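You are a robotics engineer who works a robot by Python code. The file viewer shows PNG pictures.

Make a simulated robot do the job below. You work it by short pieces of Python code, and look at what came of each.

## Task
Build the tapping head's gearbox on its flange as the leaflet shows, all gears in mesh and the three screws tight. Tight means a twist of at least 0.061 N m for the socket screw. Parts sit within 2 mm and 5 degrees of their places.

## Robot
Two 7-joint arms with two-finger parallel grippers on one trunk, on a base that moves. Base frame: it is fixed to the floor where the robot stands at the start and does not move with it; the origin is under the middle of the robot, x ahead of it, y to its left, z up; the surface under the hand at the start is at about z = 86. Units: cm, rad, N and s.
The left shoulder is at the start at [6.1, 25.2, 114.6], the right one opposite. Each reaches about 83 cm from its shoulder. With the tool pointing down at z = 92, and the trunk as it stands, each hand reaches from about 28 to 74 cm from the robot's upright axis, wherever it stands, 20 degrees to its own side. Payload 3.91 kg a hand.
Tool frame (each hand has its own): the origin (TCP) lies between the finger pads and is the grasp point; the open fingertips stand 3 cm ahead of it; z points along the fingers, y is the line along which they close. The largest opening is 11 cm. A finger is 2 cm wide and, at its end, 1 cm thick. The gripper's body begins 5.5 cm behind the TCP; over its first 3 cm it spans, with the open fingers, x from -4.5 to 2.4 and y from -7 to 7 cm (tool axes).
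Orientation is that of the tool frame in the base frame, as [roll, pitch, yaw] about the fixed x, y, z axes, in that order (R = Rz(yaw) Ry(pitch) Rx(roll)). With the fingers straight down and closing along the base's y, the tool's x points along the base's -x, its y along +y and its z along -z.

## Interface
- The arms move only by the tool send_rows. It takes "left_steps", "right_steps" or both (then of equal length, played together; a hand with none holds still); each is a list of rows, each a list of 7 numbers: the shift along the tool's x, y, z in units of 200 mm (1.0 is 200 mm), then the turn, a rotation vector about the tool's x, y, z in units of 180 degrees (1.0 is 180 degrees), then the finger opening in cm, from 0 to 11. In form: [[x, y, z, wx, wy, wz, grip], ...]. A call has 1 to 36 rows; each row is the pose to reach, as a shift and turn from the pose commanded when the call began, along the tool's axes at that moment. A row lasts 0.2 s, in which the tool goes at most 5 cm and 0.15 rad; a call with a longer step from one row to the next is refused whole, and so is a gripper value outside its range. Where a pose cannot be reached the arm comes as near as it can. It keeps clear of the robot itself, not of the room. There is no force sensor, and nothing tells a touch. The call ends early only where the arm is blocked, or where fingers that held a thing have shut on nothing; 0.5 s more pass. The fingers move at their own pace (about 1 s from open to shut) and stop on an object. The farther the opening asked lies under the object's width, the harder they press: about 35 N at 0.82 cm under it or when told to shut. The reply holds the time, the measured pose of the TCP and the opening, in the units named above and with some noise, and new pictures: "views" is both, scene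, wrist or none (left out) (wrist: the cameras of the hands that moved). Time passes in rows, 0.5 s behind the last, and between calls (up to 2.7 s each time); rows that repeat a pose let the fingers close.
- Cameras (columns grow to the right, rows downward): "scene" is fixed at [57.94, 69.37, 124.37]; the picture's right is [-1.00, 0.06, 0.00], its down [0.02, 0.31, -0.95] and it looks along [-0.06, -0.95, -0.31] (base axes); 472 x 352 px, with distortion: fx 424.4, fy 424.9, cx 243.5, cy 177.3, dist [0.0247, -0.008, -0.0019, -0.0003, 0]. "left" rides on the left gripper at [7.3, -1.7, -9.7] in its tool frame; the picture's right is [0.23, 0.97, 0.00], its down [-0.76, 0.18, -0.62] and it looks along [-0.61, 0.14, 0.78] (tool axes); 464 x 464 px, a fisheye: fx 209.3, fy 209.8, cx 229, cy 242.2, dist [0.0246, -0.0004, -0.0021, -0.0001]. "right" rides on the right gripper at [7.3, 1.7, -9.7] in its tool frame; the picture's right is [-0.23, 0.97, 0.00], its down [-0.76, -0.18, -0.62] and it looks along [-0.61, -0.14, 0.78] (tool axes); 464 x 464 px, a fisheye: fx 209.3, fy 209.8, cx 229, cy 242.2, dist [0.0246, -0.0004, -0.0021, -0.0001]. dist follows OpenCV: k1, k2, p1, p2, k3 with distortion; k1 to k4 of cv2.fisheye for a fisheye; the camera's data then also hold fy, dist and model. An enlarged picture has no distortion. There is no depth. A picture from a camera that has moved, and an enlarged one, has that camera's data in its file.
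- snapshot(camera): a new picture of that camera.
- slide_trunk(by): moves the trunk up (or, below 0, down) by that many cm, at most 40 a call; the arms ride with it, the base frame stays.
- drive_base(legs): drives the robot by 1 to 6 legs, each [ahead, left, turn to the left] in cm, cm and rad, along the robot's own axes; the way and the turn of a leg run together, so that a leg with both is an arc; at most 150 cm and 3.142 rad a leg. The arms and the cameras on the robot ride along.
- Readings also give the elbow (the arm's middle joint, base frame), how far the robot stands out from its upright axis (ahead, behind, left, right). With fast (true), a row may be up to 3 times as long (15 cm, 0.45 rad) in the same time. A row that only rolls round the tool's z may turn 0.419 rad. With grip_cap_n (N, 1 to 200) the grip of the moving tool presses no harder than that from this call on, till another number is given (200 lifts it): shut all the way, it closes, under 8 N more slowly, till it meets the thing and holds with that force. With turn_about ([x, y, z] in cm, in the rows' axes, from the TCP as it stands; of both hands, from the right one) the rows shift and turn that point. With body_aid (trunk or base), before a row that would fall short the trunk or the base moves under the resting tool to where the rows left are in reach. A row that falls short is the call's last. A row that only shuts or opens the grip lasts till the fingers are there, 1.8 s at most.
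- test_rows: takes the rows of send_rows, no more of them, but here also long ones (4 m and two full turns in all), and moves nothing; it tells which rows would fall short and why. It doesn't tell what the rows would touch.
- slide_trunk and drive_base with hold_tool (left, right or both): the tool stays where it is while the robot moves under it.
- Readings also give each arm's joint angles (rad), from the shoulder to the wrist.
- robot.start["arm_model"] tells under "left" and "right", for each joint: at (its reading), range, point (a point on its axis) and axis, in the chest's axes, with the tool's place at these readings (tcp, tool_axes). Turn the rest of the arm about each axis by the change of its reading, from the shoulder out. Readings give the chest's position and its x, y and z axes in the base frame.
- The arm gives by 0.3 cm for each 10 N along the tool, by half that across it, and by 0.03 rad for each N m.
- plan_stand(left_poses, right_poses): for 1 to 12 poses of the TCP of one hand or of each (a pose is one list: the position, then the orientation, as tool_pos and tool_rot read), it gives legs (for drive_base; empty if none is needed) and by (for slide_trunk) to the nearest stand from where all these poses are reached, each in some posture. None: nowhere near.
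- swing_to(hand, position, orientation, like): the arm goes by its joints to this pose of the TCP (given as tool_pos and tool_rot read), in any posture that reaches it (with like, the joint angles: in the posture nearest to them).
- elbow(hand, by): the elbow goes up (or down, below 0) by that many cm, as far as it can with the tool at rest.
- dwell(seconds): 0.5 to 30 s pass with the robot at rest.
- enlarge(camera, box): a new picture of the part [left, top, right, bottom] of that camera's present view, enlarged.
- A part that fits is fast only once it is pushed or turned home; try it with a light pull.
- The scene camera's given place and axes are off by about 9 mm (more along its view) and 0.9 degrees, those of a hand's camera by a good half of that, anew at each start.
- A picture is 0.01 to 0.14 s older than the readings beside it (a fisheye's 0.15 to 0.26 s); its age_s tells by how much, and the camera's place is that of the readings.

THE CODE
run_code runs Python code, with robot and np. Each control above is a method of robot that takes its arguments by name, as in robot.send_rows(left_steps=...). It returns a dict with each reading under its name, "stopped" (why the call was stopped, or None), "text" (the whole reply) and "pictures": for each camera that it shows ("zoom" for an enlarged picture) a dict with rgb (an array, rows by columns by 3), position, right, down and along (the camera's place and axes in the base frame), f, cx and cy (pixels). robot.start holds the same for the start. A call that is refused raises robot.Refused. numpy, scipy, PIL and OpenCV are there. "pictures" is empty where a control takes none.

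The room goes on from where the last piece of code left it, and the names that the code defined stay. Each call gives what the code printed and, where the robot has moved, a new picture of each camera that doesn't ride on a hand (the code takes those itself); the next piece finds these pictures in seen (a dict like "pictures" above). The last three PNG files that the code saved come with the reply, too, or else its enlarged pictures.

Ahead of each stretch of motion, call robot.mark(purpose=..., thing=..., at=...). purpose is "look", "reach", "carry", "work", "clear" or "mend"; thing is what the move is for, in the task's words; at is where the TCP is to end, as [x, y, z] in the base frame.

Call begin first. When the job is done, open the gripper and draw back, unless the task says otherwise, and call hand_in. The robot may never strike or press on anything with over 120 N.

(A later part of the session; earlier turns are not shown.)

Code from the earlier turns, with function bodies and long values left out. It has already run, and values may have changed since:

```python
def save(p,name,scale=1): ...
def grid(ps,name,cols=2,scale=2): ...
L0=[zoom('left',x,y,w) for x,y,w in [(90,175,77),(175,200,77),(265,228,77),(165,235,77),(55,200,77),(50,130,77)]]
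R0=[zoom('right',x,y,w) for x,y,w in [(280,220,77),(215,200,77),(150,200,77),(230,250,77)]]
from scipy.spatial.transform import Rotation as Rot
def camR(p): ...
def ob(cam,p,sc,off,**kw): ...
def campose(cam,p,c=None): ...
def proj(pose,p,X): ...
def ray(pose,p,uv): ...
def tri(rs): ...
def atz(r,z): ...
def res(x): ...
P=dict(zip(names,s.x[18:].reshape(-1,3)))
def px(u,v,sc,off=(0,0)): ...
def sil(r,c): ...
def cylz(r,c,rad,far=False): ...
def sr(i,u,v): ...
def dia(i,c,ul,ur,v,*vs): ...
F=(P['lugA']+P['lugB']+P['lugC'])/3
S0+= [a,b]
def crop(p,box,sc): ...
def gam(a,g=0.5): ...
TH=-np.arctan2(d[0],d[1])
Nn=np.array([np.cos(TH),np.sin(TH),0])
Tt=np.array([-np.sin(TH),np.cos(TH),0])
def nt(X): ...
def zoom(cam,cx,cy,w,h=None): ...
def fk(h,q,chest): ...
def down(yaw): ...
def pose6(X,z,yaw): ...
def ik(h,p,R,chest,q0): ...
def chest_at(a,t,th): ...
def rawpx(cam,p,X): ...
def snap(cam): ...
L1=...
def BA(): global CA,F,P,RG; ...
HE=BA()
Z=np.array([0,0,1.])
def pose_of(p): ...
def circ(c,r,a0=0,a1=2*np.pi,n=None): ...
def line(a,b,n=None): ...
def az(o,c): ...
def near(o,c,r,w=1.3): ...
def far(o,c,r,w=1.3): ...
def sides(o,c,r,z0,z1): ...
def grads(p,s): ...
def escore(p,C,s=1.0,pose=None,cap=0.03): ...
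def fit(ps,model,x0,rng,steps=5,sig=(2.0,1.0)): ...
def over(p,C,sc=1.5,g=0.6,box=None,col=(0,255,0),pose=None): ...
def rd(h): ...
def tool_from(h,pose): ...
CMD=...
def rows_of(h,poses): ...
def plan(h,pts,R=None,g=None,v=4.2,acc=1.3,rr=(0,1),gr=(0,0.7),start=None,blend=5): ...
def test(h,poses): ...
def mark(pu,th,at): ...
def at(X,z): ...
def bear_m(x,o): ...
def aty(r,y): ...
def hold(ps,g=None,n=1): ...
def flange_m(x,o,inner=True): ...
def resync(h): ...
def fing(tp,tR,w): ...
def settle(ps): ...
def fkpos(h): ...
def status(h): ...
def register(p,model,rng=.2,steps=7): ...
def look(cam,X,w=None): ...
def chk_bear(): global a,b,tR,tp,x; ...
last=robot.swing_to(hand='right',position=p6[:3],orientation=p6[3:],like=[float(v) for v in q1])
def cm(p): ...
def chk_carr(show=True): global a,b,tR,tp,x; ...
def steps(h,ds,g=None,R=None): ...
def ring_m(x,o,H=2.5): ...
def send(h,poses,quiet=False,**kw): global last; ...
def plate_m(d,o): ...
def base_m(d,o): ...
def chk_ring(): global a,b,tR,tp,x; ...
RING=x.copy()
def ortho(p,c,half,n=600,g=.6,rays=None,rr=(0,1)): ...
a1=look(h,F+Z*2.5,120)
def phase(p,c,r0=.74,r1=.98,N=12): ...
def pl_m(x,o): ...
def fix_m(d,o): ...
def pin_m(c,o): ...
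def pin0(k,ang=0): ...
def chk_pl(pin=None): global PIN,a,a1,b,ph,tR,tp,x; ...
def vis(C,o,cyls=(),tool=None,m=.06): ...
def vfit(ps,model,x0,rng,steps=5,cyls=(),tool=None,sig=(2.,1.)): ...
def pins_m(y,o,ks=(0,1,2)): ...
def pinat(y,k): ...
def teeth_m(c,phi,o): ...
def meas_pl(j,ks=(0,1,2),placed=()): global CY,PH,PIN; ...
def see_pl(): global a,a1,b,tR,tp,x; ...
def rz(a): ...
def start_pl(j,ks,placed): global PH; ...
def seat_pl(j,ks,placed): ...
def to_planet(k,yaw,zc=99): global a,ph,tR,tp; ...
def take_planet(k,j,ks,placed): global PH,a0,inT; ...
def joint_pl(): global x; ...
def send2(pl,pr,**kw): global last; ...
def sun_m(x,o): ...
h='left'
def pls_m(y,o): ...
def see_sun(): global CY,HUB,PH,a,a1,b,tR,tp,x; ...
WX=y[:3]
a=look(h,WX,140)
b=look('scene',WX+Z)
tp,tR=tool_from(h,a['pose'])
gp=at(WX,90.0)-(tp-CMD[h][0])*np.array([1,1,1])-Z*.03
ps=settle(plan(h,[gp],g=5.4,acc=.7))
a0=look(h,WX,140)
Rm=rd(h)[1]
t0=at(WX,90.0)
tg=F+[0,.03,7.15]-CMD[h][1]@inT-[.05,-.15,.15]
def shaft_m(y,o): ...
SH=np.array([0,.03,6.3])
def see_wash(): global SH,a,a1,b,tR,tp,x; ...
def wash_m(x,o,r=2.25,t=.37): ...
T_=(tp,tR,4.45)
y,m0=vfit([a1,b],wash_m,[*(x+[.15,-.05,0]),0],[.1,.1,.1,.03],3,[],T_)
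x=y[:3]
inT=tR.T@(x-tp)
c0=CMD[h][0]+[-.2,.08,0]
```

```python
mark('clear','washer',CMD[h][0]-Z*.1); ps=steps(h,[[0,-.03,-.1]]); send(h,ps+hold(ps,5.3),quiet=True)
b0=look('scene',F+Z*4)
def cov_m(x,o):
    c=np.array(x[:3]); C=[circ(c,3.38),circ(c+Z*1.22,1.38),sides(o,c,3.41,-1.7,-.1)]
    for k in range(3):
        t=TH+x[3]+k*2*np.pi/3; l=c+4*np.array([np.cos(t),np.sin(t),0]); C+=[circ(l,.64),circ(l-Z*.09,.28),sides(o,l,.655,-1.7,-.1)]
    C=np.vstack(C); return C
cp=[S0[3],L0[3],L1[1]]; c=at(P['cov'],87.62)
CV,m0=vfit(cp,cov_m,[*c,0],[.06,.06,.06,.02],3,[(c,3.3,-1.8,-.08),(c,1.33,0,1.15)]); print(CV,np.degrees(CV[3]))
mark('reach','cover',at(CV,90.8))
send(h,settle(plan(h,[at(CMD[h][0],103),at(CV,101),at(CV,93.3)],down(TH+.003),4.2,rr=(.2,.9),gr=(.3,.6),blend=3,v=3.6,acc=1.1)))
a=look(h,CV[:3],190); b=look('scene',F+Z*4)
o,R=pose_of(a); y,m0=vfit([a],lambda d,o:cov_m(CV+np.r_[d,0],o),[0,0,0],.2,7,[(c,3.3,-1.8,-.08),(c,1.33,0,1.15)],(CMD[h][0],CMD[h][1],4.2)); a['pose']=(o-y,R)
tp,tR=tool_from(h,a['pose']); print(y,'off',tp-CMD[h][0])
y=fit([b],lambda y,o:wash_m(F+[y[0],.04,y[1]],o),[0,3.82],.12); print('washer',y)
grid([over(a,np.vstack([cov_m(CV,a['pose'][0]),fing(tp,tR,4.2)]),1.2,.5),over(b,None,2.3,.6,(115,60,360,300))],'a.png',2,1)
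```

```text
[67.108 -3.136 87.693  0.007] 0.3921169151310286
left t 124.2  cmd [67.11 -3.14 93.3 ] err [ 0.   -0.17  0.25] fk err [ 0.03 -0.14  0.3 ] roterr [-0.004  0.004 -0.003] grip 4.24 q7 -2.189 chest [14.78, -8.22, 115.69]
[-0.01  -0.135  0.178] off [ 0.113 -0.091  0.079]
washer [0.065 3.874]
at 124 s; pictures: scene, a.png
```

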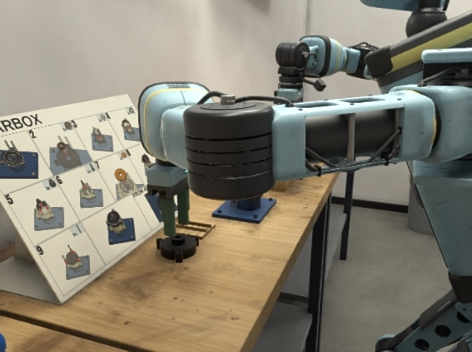

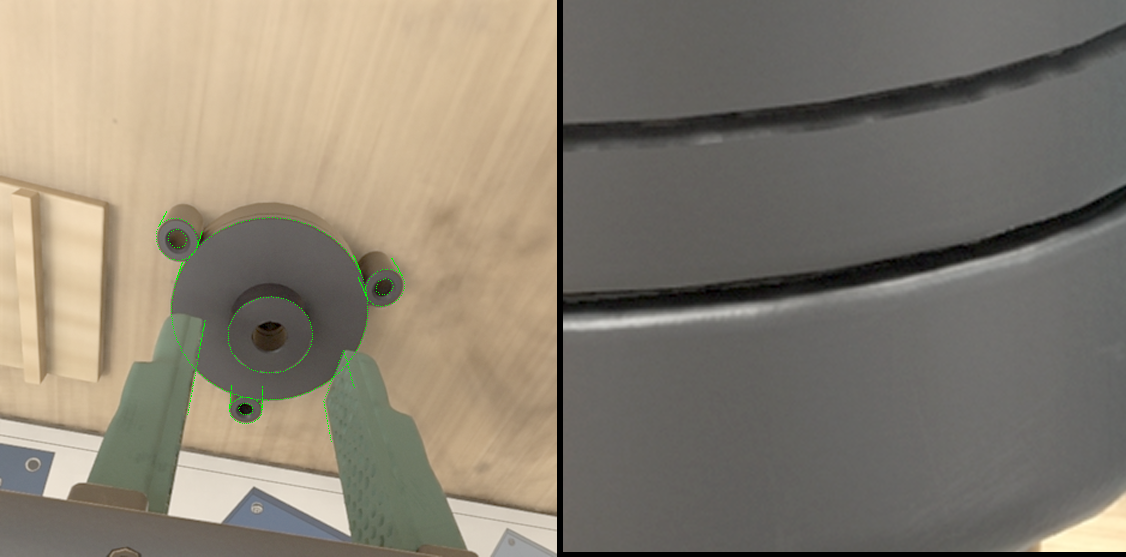

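```python
gp=at(CV,90.87)-(tp-CMD[h][0])-Z*.06
ps=settle(plan(h,[gp],g=3.7,acc=.7)); send(h,ps+hold(ps,1.9),grip_cap_n=20)
assert 2.55<last['left_grip_width']<2.95
def covcy(c): return [(c,3.3,-1.8,-.08),(c,1.33,0,1.15)]
a0=look(h,CV[:3],190); Rm=rd(h)[1]; t0=at(CV,90.87); a0['pose']=(t0+Rm@HE[h][0],Rm@HE[h][1])
y,m0=vfit([a0],cov_m,CV,[.15,.15,.15,.02],3,covcy(CV),(t0,Rm,2.75)); inT=Rm.T@(y[:3]-t0); print('in tool',inT,y[3])
assert inT[2]<3.6
R2=rz(-y[3])@CMD[h][1]; tg=F+[0,.02,5.6+1.88]-R2@inT-[.03,-.2,.17]
mark('carry','cover',tg-Z*3.0)
send(h,settle(plan(h,[at(gp,104.2),at(tg,104.2),tg],R2,v=3.0,acc=.7,blend=2.5)))
def see_cov():
    global a,a1,b,x,tp,tR
    a=look(h,F+Z*2,220); b=look('scene',F+Z*4); o,R=pose_of(a); tp,tR=tool_from(h,(o,R)); c=tp+tR@inT; T_=(tp,tR,last[h+'_grip_width'])
    cy=[(c,3.5,-1.9,.05),(F,3.3,0,2.5),(F,2.35,3.3,3.9)]+[(c+4*np.array([np.cos(TH+k*2*np.pi/3),np.sin(TH+k*2*np.pi/3),0]),.72,-1.9,.05) for k in range(3)]
    d,m1=vfit([a],fix_m,[0,0,0],.2,7,cy,T_); a['pose']=(o-d,R); tp,tR=tool_from(h,a['pose']); c=tp+tR@inT
    x,m0=vfit([a,b],cov_m,[*c,0],[.1,.1,.1,.02],3,covcy(c),T_)
    print('off',tp-CMD[h][0],'cover',x[:3]-F,np.degrees(x[3]),'in tool',tR.T@(x[:3]-tp))
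    grid([over(a,np.vstack([m0(a),plate_m(np.zeros(3),o)]),1.3,.55),over(b,m0(b),2.3,.55,(95,30,380,295))],'a.png',2,1)
see_cov()
print('shaft',fit([b],lambda y,o:sides(o,F+[y[0],.04,0],.495,4,4.4),[0],.1,9),'washer',vfit([b],lambda y,o:wash_m(F+[y[0],.04,y[1]],o),[0,3.82],.12,5,[(x,3.45,-1.9,0)])[0],'ring',vfit([a,b],ring_m,RING,[.05,.05,.05,.01],3,[(x,3.45,-1.9,0),(F,2.35,3.3,3.9)])[0]-np.r_[F,0])
```

```text
left t 126.2  cmd [66.99 -3.05 90.73] err [ 0.03 -0.17  0.21] fk err [ 0.09 -0.17  0.33] roterr [-0.003  0.003 -0.003] grip 2.76 q7 -2.19 chest [14.77, -8.23, 115.69]
in tool [ 0.13  -0.004  3.268] 0.005277314207220321
left t 130.3  cmd [ 52.52 -23.45 101.31] err [ 0.1  -0.07  0.25] fk err [-0.02 -0.08  0.36] roterr [0.004 0.004 0.003] grip 2.74 q7 -1.67 chest [14.68, -8.29, 115.67]
off [ 0.014 -0.092  0.17 ] cover [0.061 0.096 7.48 ] 0.43566955711697275 in tool [ 0.038 -0.007  3.269]
shaft [0.039] washer [0.017 3.938] ring [ 0.002  0.028  2.626 -0.009]
at 130 s; pictures: scene, a.png
```

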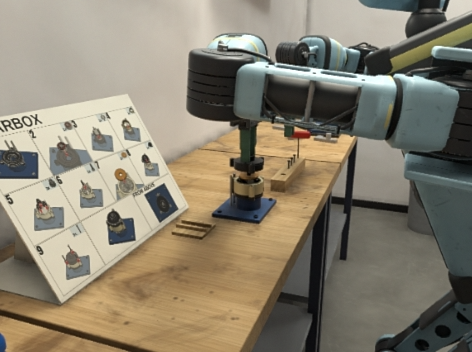

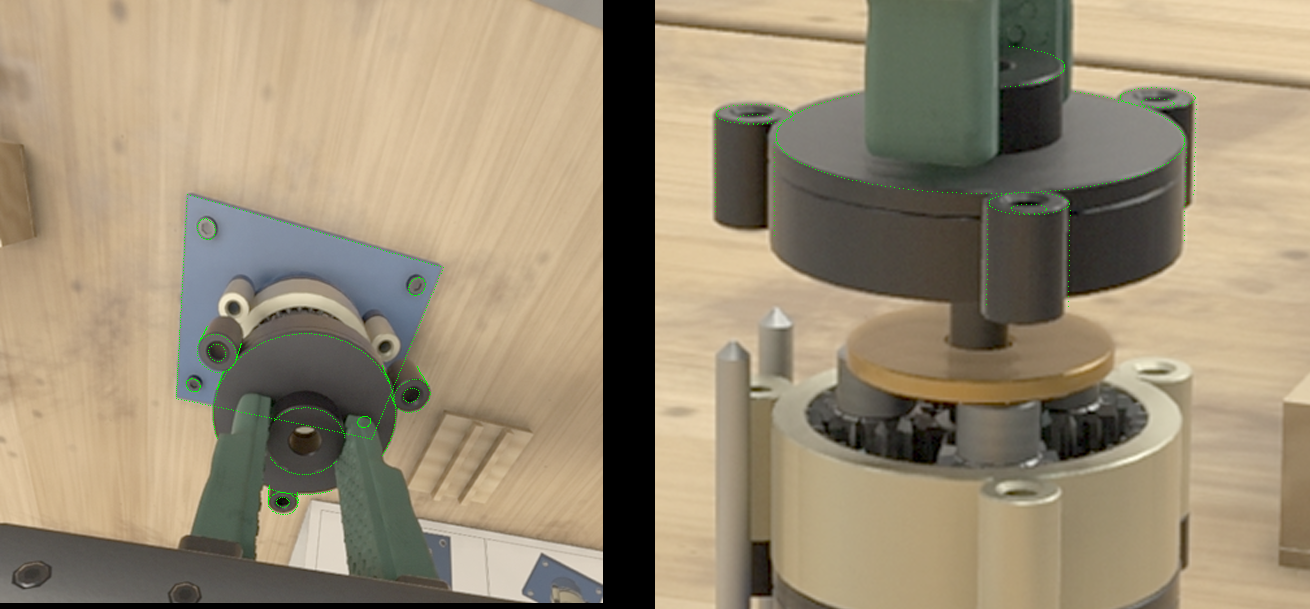

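```python
inT=tR.T@(x[:3]-tp); c0=CMD[h][0]+[-.05,-.06,0]
send(h,settle(plan(h,[c0-Z*.12,c0-Z*2.55],rz(-.008)@CMD[h][1],acc=.2,v=.4,blend=.1,rr=(0,.3)))); see_cov()
if x[2]-F[2]<5.15:
    c0=CMD[h][0]-at(x[:3]-F-[0,.015,0],0)*.8; dz=x[2]-F[2]-4.42
    send(h,settle(plan(h,[c0-Z*.05,c0-Z*dz],rz(-x[3]*.8)@CMD[h][1],acc=.15,v=.25,blend=.1,rr=(0,.3)))); see_cov()
```

```text
left t 132.6  cmd [ 52.47 -23.51  98.76] err [-0.06 -0.05  0.23] fk err [-0.07 -0.08  0.3 ] roterr [0.002 0.001 0.002] grip 2.74 q7 -1.674 chest [14.68, -8.29, 115.67]
off [ 0.129 -0.203  0.107] cover [ 0.021 -0.034  4.916] 0.019036688487621994 in tool [ 0.155 -0.017  3.22 ]
left t 134.0  cmd [ 52.45 -23.47  98.26] err [ 0.01 -0.14  0.35] fk err [-0.06 -0.1   0.42] roterr [0.    0.002 0.003] grip 2.74 q7 -1.674 chest [14.66, -8.28, 115.67]
off [ 0.082 -0.21   0.157] cover [-0.001 -0.023  4.507] -0.09412003101849044 in tool [ 0.102 -0.012  3.183]
at 134 s; pictures: scene, a.png
```

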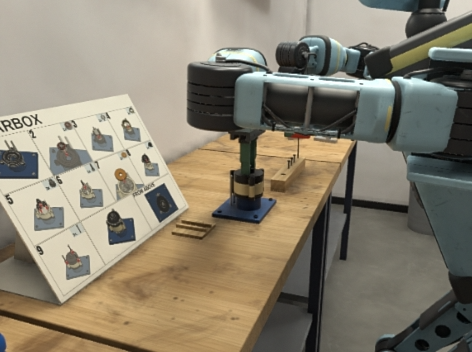

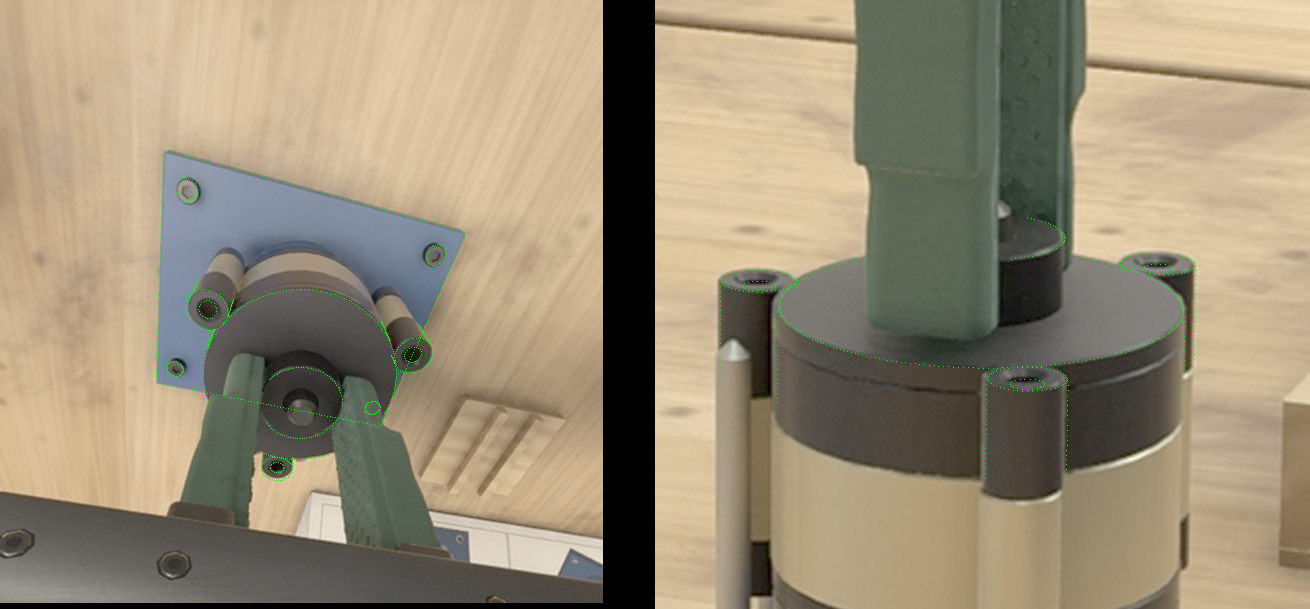

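```python
mark('clear','cover',CMD[h][0]); ps=steps(h,[[0,.02,0]]); send(h,ps+hold(ps,3.6),quiet=True)
see_cov(); COV=x.copy()
def head_m(x,o,r=.42,sh=1.8):
    c=np.array(x[:3]); C=[circ(c,r-.02),sides(o,c,r,-.47,-.05),near(o,c-Z*.5,r,1.4)]
    if sh: C+=[sides(o,c,.24,-.5-sh,-.7 if o[1]>50 else -1.2)]
    return np.vstack(C)
SCR={}
for k in('s1','s2','s3'):
    y=fit([S0[1],R0[2],L1[3]],lambda y,o:head_m(y,o,y[3]),[*P[k],.42],[.05,.05,.05,.02],3); SCR[k]=y[:3]; print(k,y)
park=47*Nn+28*Tt+Z*122; X=SCR['s1']
mark('reach','screw',at(X,93.9))
pl=plan('left',[at(CMD['left'][0],108),park],blend=7); pr=[tuple(CMD['right'])]*4+settle(plan('right',[at(X,95.6)],acc=.8))
send2(pl,pr); h='right'
def see_pick(X):
    global a,b,tp,tR
    a=look(h,X-Z*.3,77); b=look('scene',X+Z); o,R=pose_of(a); a['pose']=(o,R)
    d=fit([a],lambda d,o:head_m(X+at(d,0),o),[0,0],.3,11); o=o-at(d,0); u=(o-X)/(o-X)[2]; tp,tR=tool_from(h,(o,R)); w=last[h+'_grip_width']
    s=fit([b],lambda y,o_:fing(tp+u*y[0],tR,w)[len(fing(tp,tR,w))//2:],[0],.3,13)[0]
    a['pose']=(o+u*s,R); tp,tR=tool_from(h,a['pose']); print('along ray',s,'off',tp-CMD[h][0],'3d',fit([a],head_m,X,.03,1)-X)
    grid([over(p,np.vstack([head_m(X,p['pose'][0]),fing(tp,tR,w)]),sc,.6,bx) for p,sc,bx in[(a,1.1,None),(b,2.5,(135,70,340,275))]],'a.png',2,1)
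see_pick(X)
```

```text
off [ 0.065 -0.196  0.212] cover [ 0.002 -0.003  4.504] -0.07463265338750874 in tool [ 0.077 -0.016  3.241]
s1 [ 39.436 -46.876  91.648   0.44 ]
s2 [ 38.084 -50.118  91.633   0.44 ]
s3 [ 36.726 -53.351  91.637   0.44 ]
left t 138.0  cmd [ 54.17   7.67 122.  ] err [ 0.02 -0.26  0.17] fk err [ 0.01 -0.23  0.35] roterr [-0.001  0.     0.001] grip 3.66 q7 -2.033 chest [14.68, -8.29, 115.69]
right t 138.0  cmd [ 39.44 -46.88  95.6 ] err [0.14 0.03 0.17] fk err [-0.01 -0.02  0.29] roterr [ 0.004 -0.003 -0.001] grip 2.09 q7 -2.035 chest [14.68, -8.29, 115.69]
along ray 0.17093750000000008 off [-0.059  0.114  0.401] 3d [-0.035  0.027  0.083]
at 138 s; pictures: scene, a.png
```

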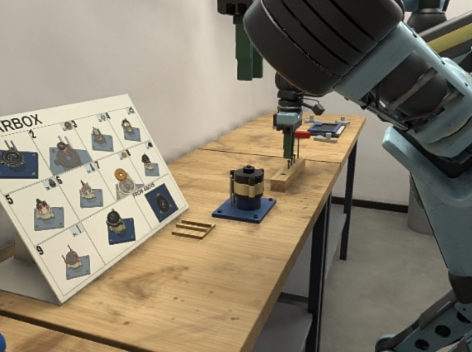

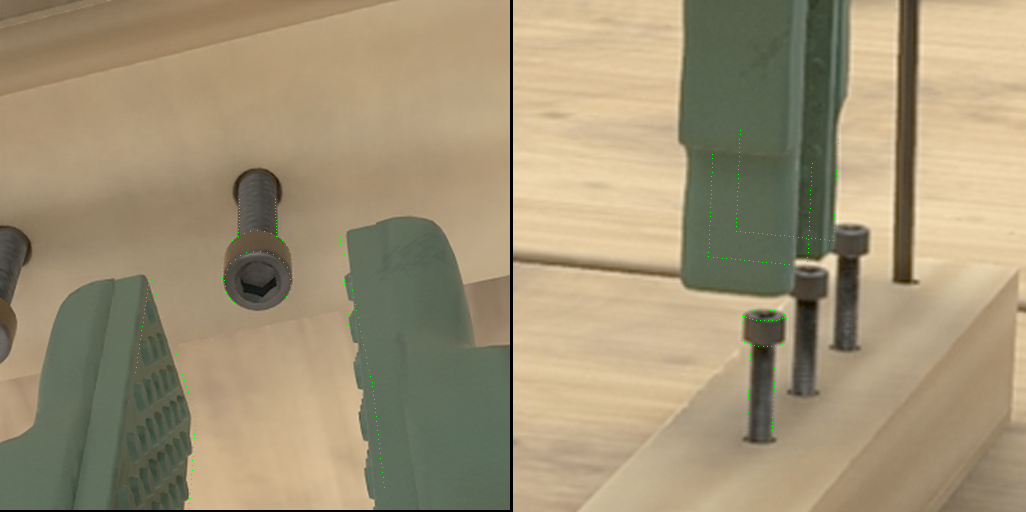

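```python
def zoff(h): return ((rd(h)[0]-CMD[h][0])[2]+2*(fkpos(h)-CMD[h][0])[2]+(tool_from(h,campose(h,snap(h)))[0]-CMD[h][0])[2])/4-.13
def see_pick(X):
    global a,b,tp,tR
    a=look(h,X-Z*.3,77); o,R=pose_of(a); o=at(o,CMD[h][0][2]+zoff(h)+(rd(h)[1]@HE[h][0])[2]); a['pose']=(o,R)
    d=fit([a],lambda d,o:head_m(X+at(d,0),o),[0,0],.3,11); a['pose']=(o-at(d,0),R); tp,tR=tool_from(h,a['pose']); print('off',tp-CMD[h][0],'3d',fit([a],head_m,X,.03,1)-X)
def lug(k,z=4.5): t=TH+k*2*np.pi/3; return F+4*np.array([np.cos(t),np.sin(t),0])+Z*z
def screw_m(y,o,L=5.0):
    c=np.array(y[:3]); C=np.vstack([head_m(c,o,sh=L-.1)]+[near(o,c-Z*(.5+L),.2,1.2)]*2)
    Q=Rot.from_rotvec([y[3],y[4],0]).as_matrix(); return np.c_[(C[:,:3]-c)@Q.T+c,C[:,3:]@Q.T]
def asm_m(d,o): return np.vstack([plate_m(d,o),cov_m(COV+np.r_[d[:3],0],o)])
def asmcy(): return [(F,3.3,-3.5,4.42),(F,1.33,4.5,5.65)]
def reg_asm(w=220,extra=()):
    global a,tp,tR
    a=look(h,F+Z*3,w); o,R=pose_of(a); tp,tR=tool_from(h,(o,R)); T_=(tp,tR,last[h+'_grip_width'])
    d,m1=vfit([a],asm_m,[0,0,0],.2,7,asmcy()+list(extra),T_); a['pose']=(o-d,R); tp,tR=tool_from(h,a['pose']); return (tp,tR,T_[2])
def see_screw(k,free=True):
    global a1,b,x,tip
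    T_=reg_asm(); c=tp+tR@inT; b=look('scene',(c+lug(k))/2); a1=look(h,(c+lug(k))/2,90); a1['pose']=a['pose']
    cy=[(lug(k),.6,-5,.02),(F,3.35,0,4.5),(c,.38,-.48,-.03)]
    if free: x,m0=vfit([a1,b],screw_m,[*c,0,0],[.08,.08,.08,.025,.025],3,cy,T_)
    else:
        x,m0=vfit([a1,b],lambda y,o:screw_m([*y,0,0],o),c,.08,5,cy,T_); x=np.r_[x,0,0]
    tip=x[:3]+Rot.from_rotvec([x[3],x[4],0]).apply(-Z*5.5)
    print('off',tp-CMD[h][0],'head',x[:3]-lug(k),'tilt',x[3:],'tip',tip-lug(k),'in tool',tR.T@(x[:3]-tp))
    L=np.vstack([circ(lug(k),.64),circ(lug(k)-Z*.09,.28)])
    grid([over(a1,np.vstack([m0(a1),L]),1.1,.5),over(b,np.vstack([m0(b),L]),2.3,.55,(130,65,340,287))],'a.png',2,1)
def fetch_screw(s,k,yaw):
    global inT
    X=SCR[s]; see_pick(X); gp=at(X,93.84)-(tp-CMD[h][0])-Z*.05
    ps=settle(plan(h,[gp],acc=.6)); send(h,ps+hold(ps,0),grip_cap_n=14)
    assert .65<last['right_grip_width']<1.0
    a0=look(h,X-Z*.3,77); Rm=rd(h)[1]; t0=at(X,CMD[h][0][2]+zoff(h)); a0['pose']=(t0+Rm@HE[h][0],Rm@HE[h][1])
    y,_=vfit([a0],lambda y,o:head_m(at(y,X[2]),o),X[:2],.2,9,[],(t0,Rm,.8)); inT=Rm.T@(at(y,X[2])-t0); print('in tool',inT)
    R2=down(TH+yaw); tg=lug(k)+Z*(5.5+.6)-R2@inT-[-.04,.1,.13]
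    mark('carry','screw',tg-Z*5.1)
    send(h,settle(plan(h,[at(gp,104.6),at(tg,104.8),tg],R2,v=3.2,acc=.7,blend=3.5,rr=(.25,.93))))
    see_screw(k)
fetch_screw('s1',2,np.radians(70)); print(last['text'][last['text'].find('right joints allow'):][:80])
```

```text
off [0.073 0.018 0.095] 3d [ 0.097 -0.07  -0.225]
right t 140.3  cmd [ 39.36 -46.89  93.69] err [0.01 0.14 0.23] fk err [-0.09  0.19  0.41] roterr [ 0.004 -0.003 -0.001] grip 0.73 q7 -2.026 chest [14.67, -8.28, 115.69]
in tool [-0.141 -0.084  2.235]
right t 144.2  cmd [ 49.13 -26.19 103.44] err [-0.02  0.01  0.22] fk err [-0.13  0.07  0.41] roterr [0.003 0.002 0.006] grip 0.67 q7 -2.866 chest [14.67, -8.29, 115.69]
off [0.043 0.098 0.022] head [-0.02   0.021  6.21 ] tilt [-0.011 -0.013] tip [ 0.05  -0.042  0.711] in tool [-0.089 -0.003  2.016]
right joints allow a turn about the tool's z of: [6.283, 0.0]
trunk travel left
at 144 s; pictures: scene, a.png
```

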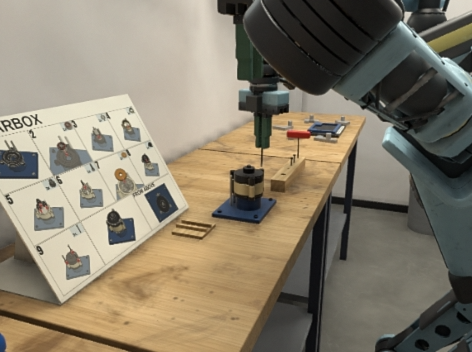

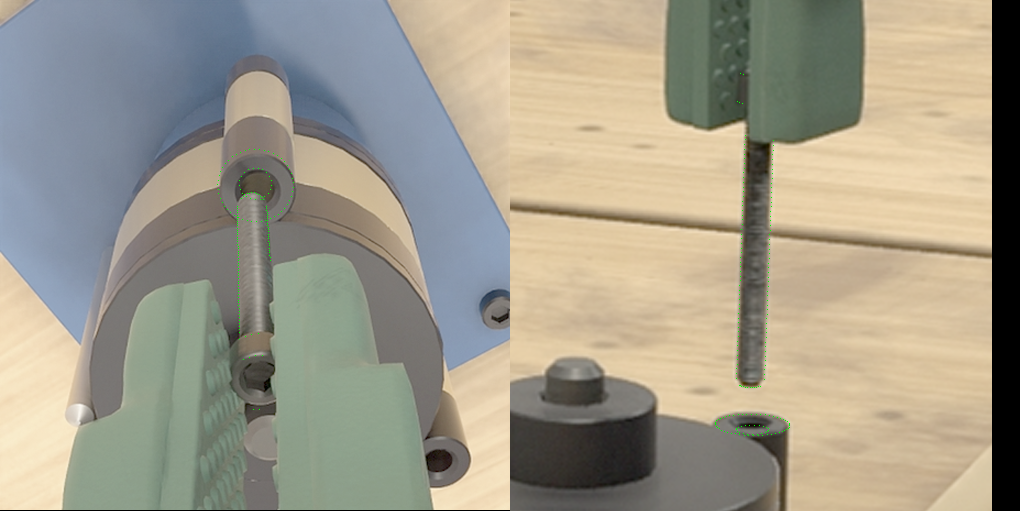

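```python
def feed_screw(k):
    global inT
    inT=tR.T@(x[:3]-tp); c0=CMD[h][0]-at(tip-lug(k),0); hd=x[:3]-tip
    send(h,settle(plan(h,[c0-Z*.15,c0-Z*((tip-lug(k))[2]+.6)],acc=.2,v=.3,blend=.1))); see_screw(k)
    assert (tip-lug(k))[2]<-.3 and np.abs(x[3:]).max()<.06
    dz=tp[2]-3-lug(k)[2]-.25; c0=CMD[h][0]-at(x[:3]-lug(k),0)*.8
    send(h,settle(plan(h,[c0-Z*dz*.4,c0-Z*dz],acc=.25,v=.55,blend=.1))); see_screw(k,False)
feed_screw(2)
```

```text
right t 146.0  cmd [ 49.08 -26.15 102.12] err [-0.13  0.2   0.27] fk err [-0.16  0.2   0.36] roterr [0.003 0.002 0.006] grip 0.67 q7 -2.857 chest [14.67, -8.28, 115.69]
off [-0.005  0.072  0.062] head [-0.121  0.032  4.949] tilt [-0.011 -0.01 ] tip [-0.064 -0.031 -0.551] in tool [-0.081 -0.003  2.007]
right t 148.5  cmd [ 49.17 -26.18  98.42] err [-0.1   0.16  0.33] fk err [-0.24  0.09  0.4 ] roterr [ 0.005 -0.     0.005] grip 0.67 q7 -2.855 chest [14.67, -8.28, 115.69]
off [0.067 0.071 0.12 ] head [-0.084 -0.092  1.574] tilt [0. 0.] tip [-0.084 -0.092 -3.926] in tool [0.081 0.031 1.735]
at 149 s; pictures: scene, a.png
```

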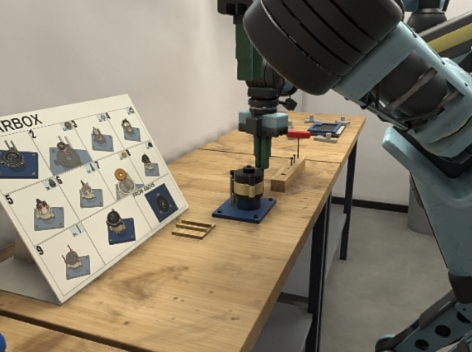

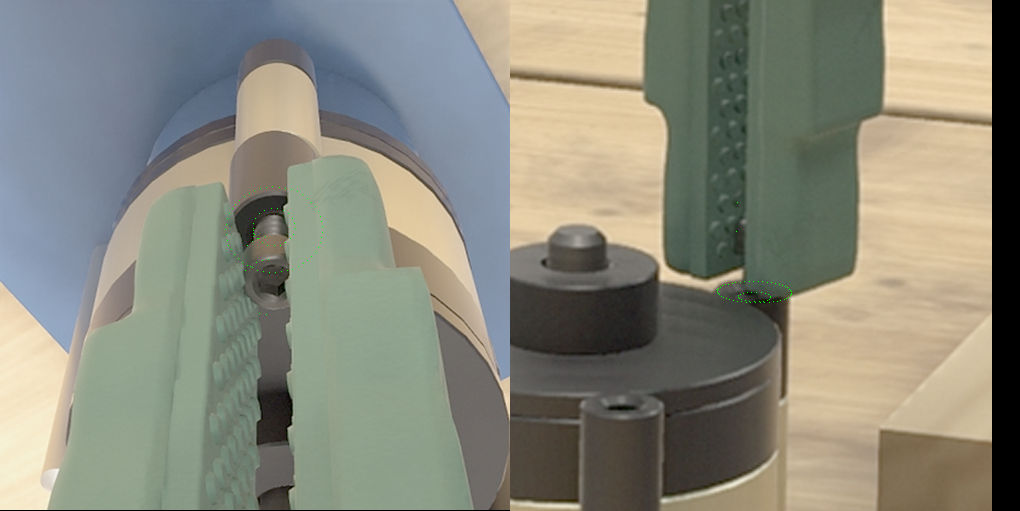

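```python
def hex_m(c,phi,af=.42):
    r=af/2/np.cos(np.pi/6); V=[np.array(c[:3])+r*np.array([np.cos(TH+phi+k*np.pi/3),np.sin(TH+phi+k*np.pi/3),0]) for k in range(7)]
    return np.vstack([line(V[k]*.85+V[k+1]*.15,V[k]*.15+V[k+1]*.85,6) for k in range(6)])
def head2(y,o):
    c=np.array(y[:3]); r=.425
    return np.vstack([circ(c,r-.02,n=48)]+[sides(o,c,r,-.45,-.05)]*2+[near(o,c-Z*.49,r,1.4)]*2)
HEAD={};HEX={}
def see_head(k,z0,dz=.25,show=True):
    global a1,b,x
    T_=reg_asm(); c=lug(k)+Z*z0; b=look('scene',c); a1=look(h,c-Z*.3,77); a1['pose']=a['pose']
    cy=[(F,3.35,0,4.45),(F,1.4,4.5,5.7)]
    z,_=vfit([a1,b],lambda y,o:head2(lug(k)+Z*y[0],o),[z0],dz,15,cy,T_,(2.,))
    x,m0=vfit([a1,b],head2,lug(k)+Z*z[0],[.06,.06,.08],5,cy,T_)
    ph_,m1=vfit([a1],lambda y,o:hex_m(x,y[0],y[1]),[0,.43],[np.pi/6,.03],13,[],T_,(1.5,1.)); HEAD[k]=x; HEX[k]=ph_[0]
    print('off',tp-CMD[h][0],'head',x-lug(k),'in tool',tR.T@(x-tp),'hex',np.degrees(ph_[0]).round(1),ph_[1].round(3))
    if show: grid([over(a1,np.vstack([m0(a1),m1(a1)]),2,.5,(132,132,332,332)),over(b,m0(b),4,.55,(186,126,286,226))],'a.png',2,1)
mark('clear','screw',CMD[h][0]); send(h,steps(h,[[0,0,0]],g=2.0),quiet=True)
see_head(2,1.0)
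```

```text
off [-0.016  0.055  0.122] head [0.024 0.083 0.939] in tool [-0.188  0.017  2.371] hex -27.9 0.531
at 149 s; pictures: scene, a.png
```

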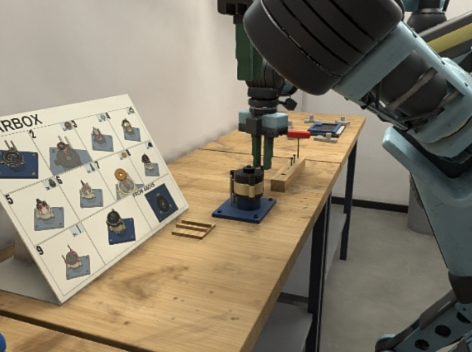

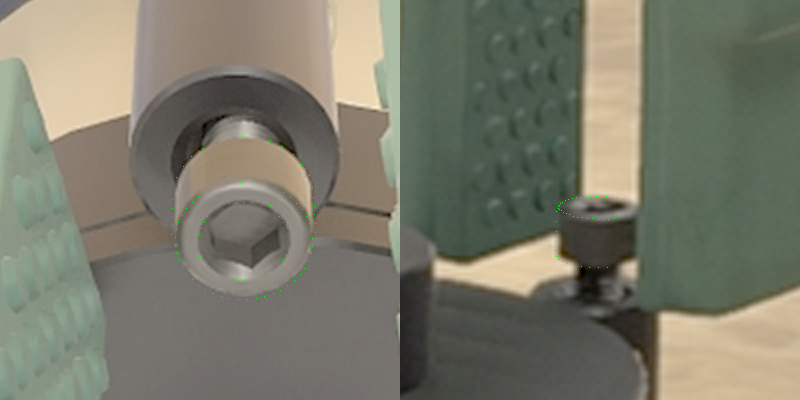

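```python
def rows_of(h,poses):
    p0,R0_,_=CMD[h]; out=[]; prev=np.zeros(3)
    for p,R,g in poses:
        rv=Rot.from_matrix(R0_.T@R).as_rotvec(); n=np.linalg.norm(rv)
        if n>1e-6:
            alt=rv*(1-2*np.pi/n)
            if np.linalg.norm(alt-prev)<np.linalg.norm(rv-prev): rv=alt
        prev=rv; out.append([*map(float,np.round(R0_.T@(p-p0)/20,9)),*map(float,np.round(rv/np.pi,9)),float(g)])
    return out
def roll(start,ang,step=.41,g=None):
    p,R,g0=start; n=int(np.ceil(abs(ang)/step+.5)); w=np.ones(n); w[0]=w[-1]=.75; u=np.cumsum(w)/w.sum()
    return [(p,R@rz(ang*t),g0 if g is None else g) for t in u]
k=2; mark('work','screw',CMD[h][0])
e=at((x+lug(k))/2-tp,0); print(e)
ps=steps(h,[e,e]); send(h,ps+hold(ps,0),grip_cap_n=14)
ps=steps(h,[-Z*.08]); ps+=roll(ps[-1],5.75); print(test(h,ps))
send(h,ps); send(h,steps(h,[[0,0,0]],g=1.8),quiet=True)
see_head(2,.87,.15)
```

```text
[0.098 0.118 0.   ]
right t 150.6  cmd [ 49.27 -26.06  98.42] err [0.02 0.12 0.43] fk err [-0.11  0.08  0.47] roterr [0.004 0.004 0.006] grip 0.71 q7 -2.857 chest [14.67, -8.28, 115.69]
every row is in reach
right t 154.3  cmd [ 49.27 -26.06  98.34] err [-0.07  0.14  0.21] fk err [-0.17  0.15  0.41] roterr [ 0.001  0.001 -0.003] grip 0.71 q7 2.871 chest [14.66, -8.32, 115.64]
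off [0.009 0.116 0.16 ] head [-0.015  0.038  0.85 ] in tool [0.07  0.03  2.418] hex -19.6 0.354
at 155 s; pictures: scene, a.png
```

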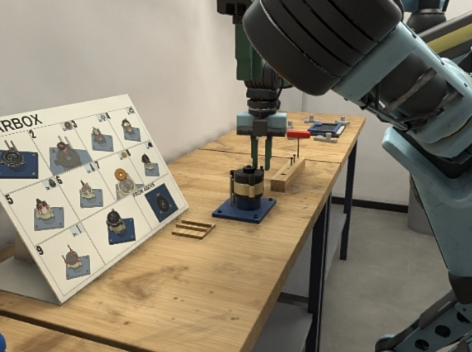

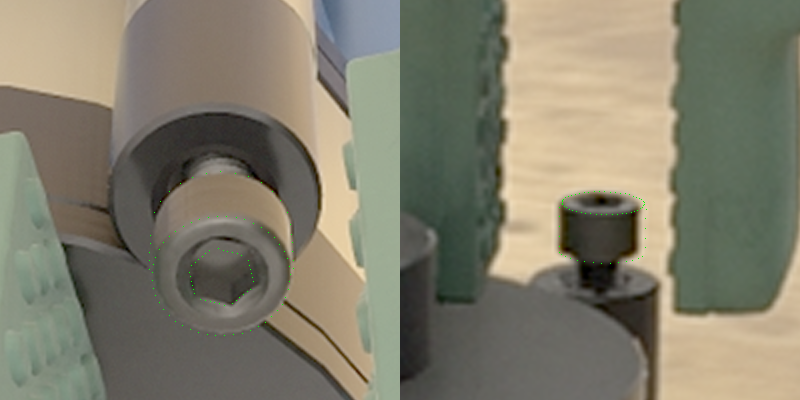

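```python
def head2(y,o):
    c=np.array(y[:3]); r=.42
    C=[far(o,c-Z*.03,r-.01,1.5),circ(c,.27,n=24)]+[sides(o,c,r,-.45,-.05)]*2+[near(o,c-Z*.49,r-.005,1.4)]*2
    if o[1]>50: C[1]=C[0]
    return np.vstack(C)
def see_head(k,z0,dz=.12,show=True):
    global a1,b,x
    T_=reg_asm(); c=lug(k)+Z*z0; b=look('scene',c); a1=look(h,c-Z*.3,77); a1['pose']=a['pose']
    cy=[(F,3.35,0,4.45),(F,1.4,4.5,5.7)]
    x,m0=vfit([a1,b],head2,c,[.09,.09,dz],7,cy,T_)
    ph_,m1=vfit([a1],lambda y,o:hex_m(x-Z*.06,y[0],.425),[0],np.pi/6,21,[],T_,(1.5,1.)); HEAD[k]=x; HEX[k]=ph_[0]
    print('off',tp-CMD[h][0],'tips',round(tp[2]-3-lug(k)[2],2),'head',x-lug(k),'in tool',tR.T@(x-tp),'hex',np.degrees(ph_[0]).round(1))
    IM.extend([over(a1,np.vstack([m0(a1),m1(a1)]),2,.5,(152,152,312,312)),over(b,m0(b),4,.55,(196,136,276,216))])
    if show: flush()
IM=[]
def flush(cols=6):
    if IM: grid(IM,'a.png',min(len(IM),cols),1); IM.clear()
see_head(2,.85,show=False)
def stroke(k,tips,ang=5.75):
    back=last['right_joint angles'][6]-(2.87-ang) if ang<5.7 else last['right_joint angles'][6]+2.86
    ps=roll(CMD[h],-back); p,R,g=ps[-1]; p=p+Z*(tips-(tp[2]-3-lug(k)[2]))
    send(h,ps+[(p,R,g),(p,R,0)],quiet=True,grip_cap_n=14); w0=last['right_grip_width']
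    send(h,roll(CMD[h],ang),quiet=True); w1=last['right_grip_width']
    send(h,steps(h,[[0,0,0]],g=1.7),quiet=True); print('grip',w0,w1,'t',last['time'],'q7',last['right_joint angles'][6])
    see_head(k,(HEAD[k]-lug(k))[2]-.08*ang/6.283,.08,False)
stroke(2,.22); stroke(2,.18); flush()
```

```text
off [0.01  0.117 0.159] tips 0.27 head [-0.022  0.03   0.865] in tool [0.08  0.037 2.402] hex -18.0
grip 0.76 0.75 t 163.2 q7 2.887
off [-0.025  0.056  0.099] tips 0.16 head [-0.002  0.05   0.806] in tool [0.002 0.009 2.353] hex -31.7
grip 0.76 0.76 t 171.9 q7 2.896
off [-0.093  0.172  0.039] tips 0.12 head [0.024 0.062 0.725] in tool [ 0.079 -0.115  2.395] hex 1.2
at 172 s; pictures: scene, a.png
```

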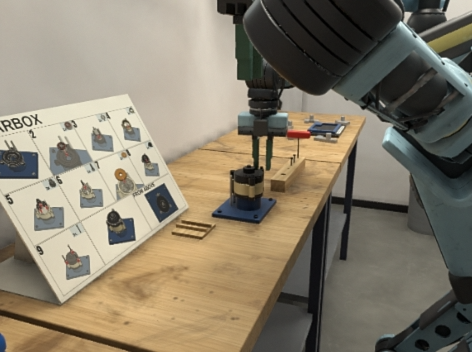

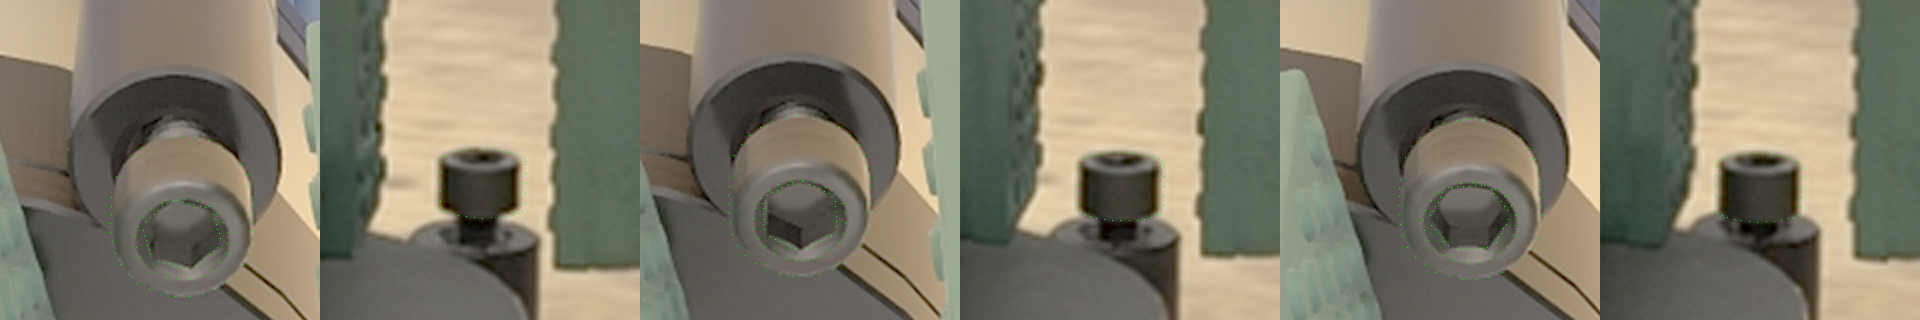

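```python
stroke(2,.16); stroke(2,.14); flush()
```

```text
grip 0.75 0.69 t 181.5 q7 2.887
off [0.034 0.139 0.192] tips 0.31 head [0.048 0.093 0.659] in tool [0.04  0.005 2.654] hex -26.0
grip 0.76 0.76 t 190.0 q7 2.897
off [0.027 0.05  0.23 ] tips 0.18 head [0.071 0.05  0.585] in tool [-0.014 -0.001  2.593] hex 11.1
at 190 s; pictures: scene, a.png
```

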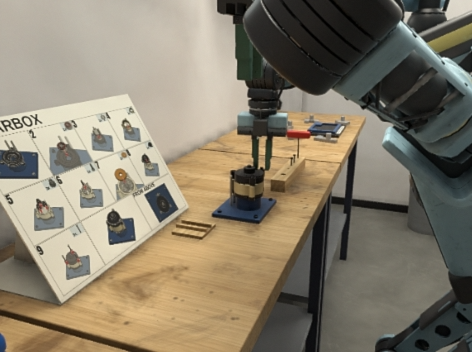

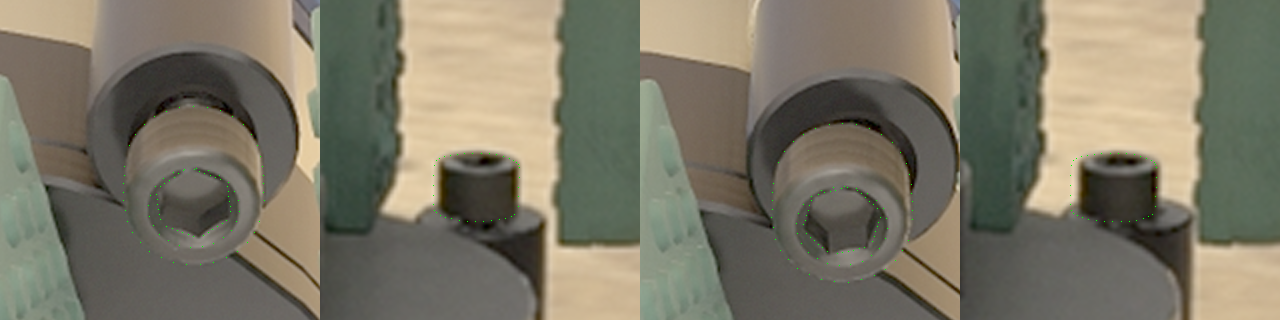

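```python
def stroke(k,tips,ang=5.75):
    back=last['right_joint angles'][6]+2.86
    ps=roll(CMD[h],-back); p,R,g=ps[-1]; p=at(p,lug(k)[2]+3+tips-.15)
    send(h,ps+[(p,R,g),(p,R,0)],quiet=True,grip_cap_n=14); w0=last['right_grip_width']
    send(h,roll(CMD[h],ang),quiet=True); w1=last['right_grip_width']
    send(h,steps(h,[[0,0,0]],g=1.7),quiet=True); print('grip',w0,w1,'t',last['time'],'q7',last['right_joint angles'][6])
    see_head(k,(HEAD[k]-lug(k))[2]-.08*ang/6.283,.08,False)
stroke(2,.15,3.3)
def yaw_of(R): return np.arctan2(-R[1,0],-R[0,0])-TH
print(np.degrees(yaw_of(CMD[h][1])))
X=SCR['s2']; mark('reach','screw',at(X,93.9))
send(h,settle(plan(h,[at(CMD[h][0],101.5),at(X,101),at(X,95.5)],down(TH-np.radians(35)),2.1,rr=(.08,.9),gr=(.3,.6),blend=3,v=3.6,acc=1.0)))
see_pick(X); IM.append(over(a,np.vstack([head_m(X,a['pose'][0]),fing(tp,tR,2.1)]),.69,.6)); flush()
```

```text
grip 0.72 0.73 t 197.2 q7 0.45
off [0.211 0.066 0.12 ] tips 0.12 head [0.044 0.004 0.453] in tool [-0.188 -0.073  2.667] hex 5.6
-119.64903018830249
right t 200.9  cmd [ 38.08 -50.12  95.5 ] err [0.03 0.19 0.23] fk err [-0.08  0.08  0.36] roterr [ 0.004 -0.001  0.004] grip 2.09 q7 -1.527 chest [14.75, -8.35, 115.6]
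off [-0.015  0.104  0.185] 3d [ 0.049 -0.137 -0.271]
at 201 s; pictures: scene, a.png
```

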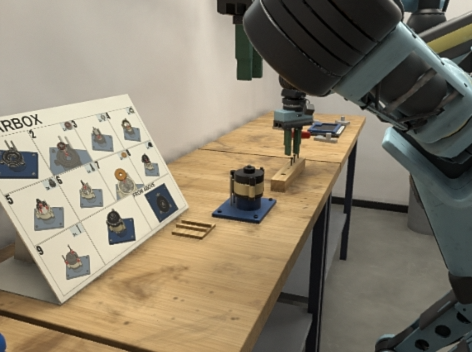

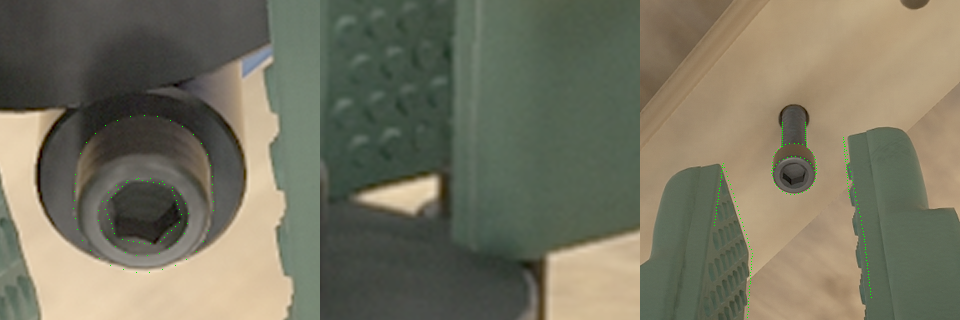

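```python
b=look('scene',lug(2)+Z*.5); print('screw C height',fit([b],lambda y,o:head2(lug(2)+[y[0],.04,y[1]],o),[.03,.54],.06,7))
fetch_screw('s2',0,np.radians(60))
```

```text
screw C height [0.015 0.538]
off [-0.015  0.104  0.185] 3d [ 0.049 -0.136 -0.269]
right t 203.1  cmd [ 38.1  -50.22  93.6 ] err [-0.03 -0.01  0.05] fk err [-0.02  0.09  0.19] roterr [0.003 0.001 0.004] grip 0.76 q7 -1.532 chest [14.73, -8.23, 115.59]
in tool [ 0.105 -0.044  2.003]
right t 207.8  cmd [ 56.21 -25.17 103.2 ] err [-0.13  0.01  0.08] fk err [-0.07 -0.    0.21] roterr [0.    0.005 0.001] grip 0.76 q7 -2.861 chest [14.71, -8.36, 115.71]
off [ 0.074 -0.042  0.154] head [ 0.038 -0.136  6.117] tilt [-0.002 -0.008] tip [ 0.083 -0.148  0.617] in tool [0.154 0.001 2.01 ]
at 208 s; pictures: scene, a.png
```

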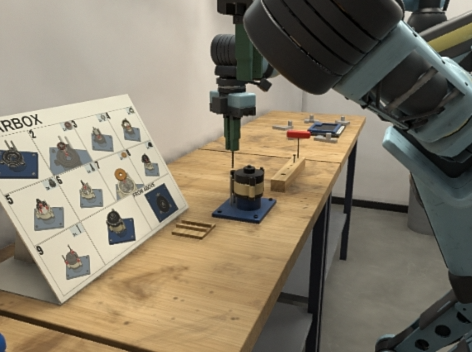

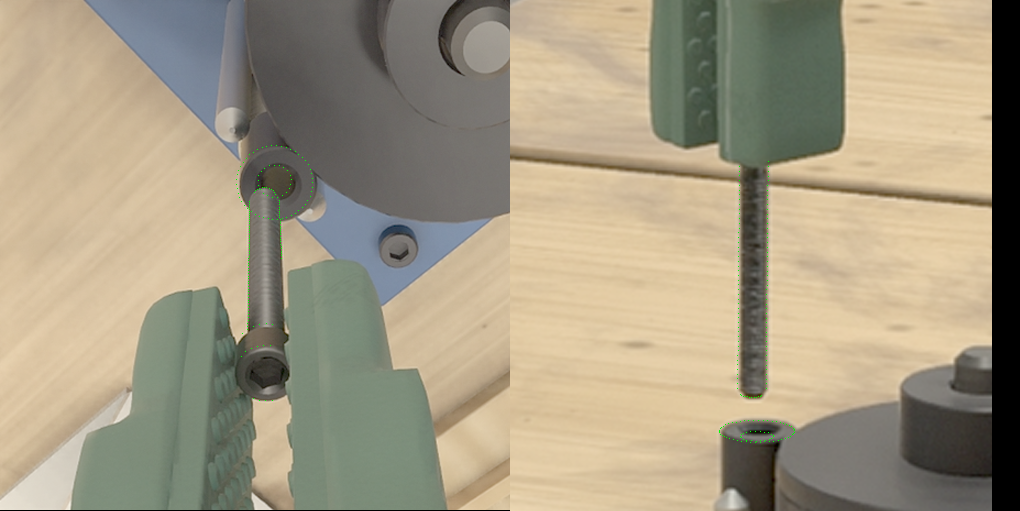

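```python
def feed_screw(k):
    global inT
    inT=tR.T@(x[:3]-tp); c0=CMD[h][0]-at(tip-lug(k),0)
    send(h,settle(plan(h,[c0-Z*.15,c0-Z*((tip-lug(k))[2]+.6)],acc=.2,v=.3,blend=.1))); see_screw(k)
    assert (tip-lug(k))[2]<-.3 and np.abs(x[3:]).max()<.06
    dz=tp[2]-3-lug(k)[2]-.25; c0=CMD[h][0]-at(x[:3]-lug(k),0)*.8
    send(h,settle(plan(h,[c0-Z*dz*.4,c0-Z*dz],acc=.25,v=.55,blend=.1)))
    mark('clear','screw',CMD[h][0]); send(h,steps(h,[[0,0,0]],g=1.7),quiet=True)
    see_head(k,.94,.15)
feed_screw(0)
```

```text
right t 209.5  cmd [ 56.13 -25.02 101.99] err [-0.01  0.09  0.17] fk err [-0.03  0.05  0.25] roterr [0.    0.005 0.001] grip 0.76 q7 -2.852 chest [14.71, -8.36, 115.71]
off [ 0.074 -0.021  0.009] head [-0.042  0.032  4.888] tilt [-0.004 -0.002] tip [-0.029  0.011 -0.612] in tool [ 0.156 -0.001  1.877]
right t 211.8  cmd [ 56.16 -25.05  98.47] err [0.04 0.13 0.23] fk err [ 0.03 -0.05  0.41] roterr [0.    0.005 0.001] grip 0.76 q7 -2.852 chest [14.69, -8.35, 115.71]
off [ 0.155 -0.076  0.204] tips 0.45 head [0.149 0.052 0.749] in tool [0.026 0.03  2.697] hex -26.6
at 212 s; pictures: scene, a.png
```

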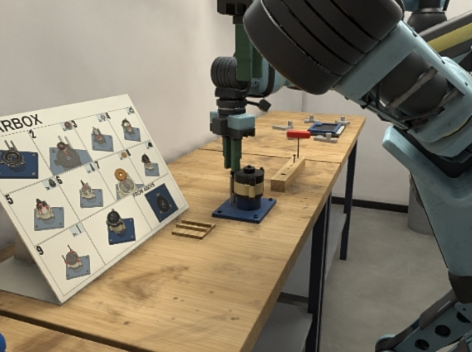

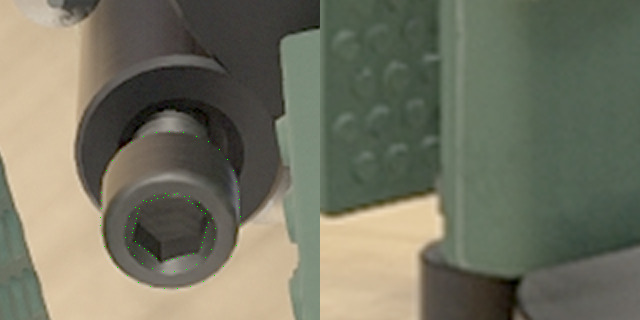

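```python
def first_stroke(k,e):
    mark('work','screw',CMD[h][0]+e); p=at(CMD[h][0]+e,lug(k)[2]+3+.28-.15); R,g=CMD[h][1:]
    send(h,[(p,R,g),(p,R,g),(p,R,0)],grip_cap_n=14)
    ps=steps(h,[-Z*.08]); send(h,ps+roll(ps[-1],2.88-last['right_joint angles'][6]),quiet=True); send(h,steps(h,[[0,0,0]],g=1.8),quiet=True)
    see_head(k,.87,.1,False)
first_stroke(0,np.array([-.15,-.03,0])); stroke(0,.22); stroke(0,.18); flush()
```

```text
right t 213.8  cmd [ 56.01 -25.08  98.36] err [-0.    0.02  0.22] fk err [-0.   -0.05  0.3 ] roterr [-0.001  0.004 -0.001] grip 0.78 q7 -2.845 chest [14.73, -8.37, 115.71]
off [0.021 0.053 0.106] tips 0.16 head [ 0.025 -0.003  0.863] in tool [ 0.104 -0.158  2.293] hex 26.2
grip 0.75 0.73 t 226.9 q7 2.887
off [-0.007  0.051  0.205] tips 0.28 head [ 0.027 -0.003  0.788] in tool [ 0.09  -0.174  2.488] hex 20.5
grip 0.72 0.7 t 235.7 q7 2.894
off [-0.087  0.035  0.213] tips 0.24 head [ 0.021 -0.012  0.709] in tool [ 0.052 -0.242  2.535] hex -18.8
at 236 s; pictures: scene, a.png
```

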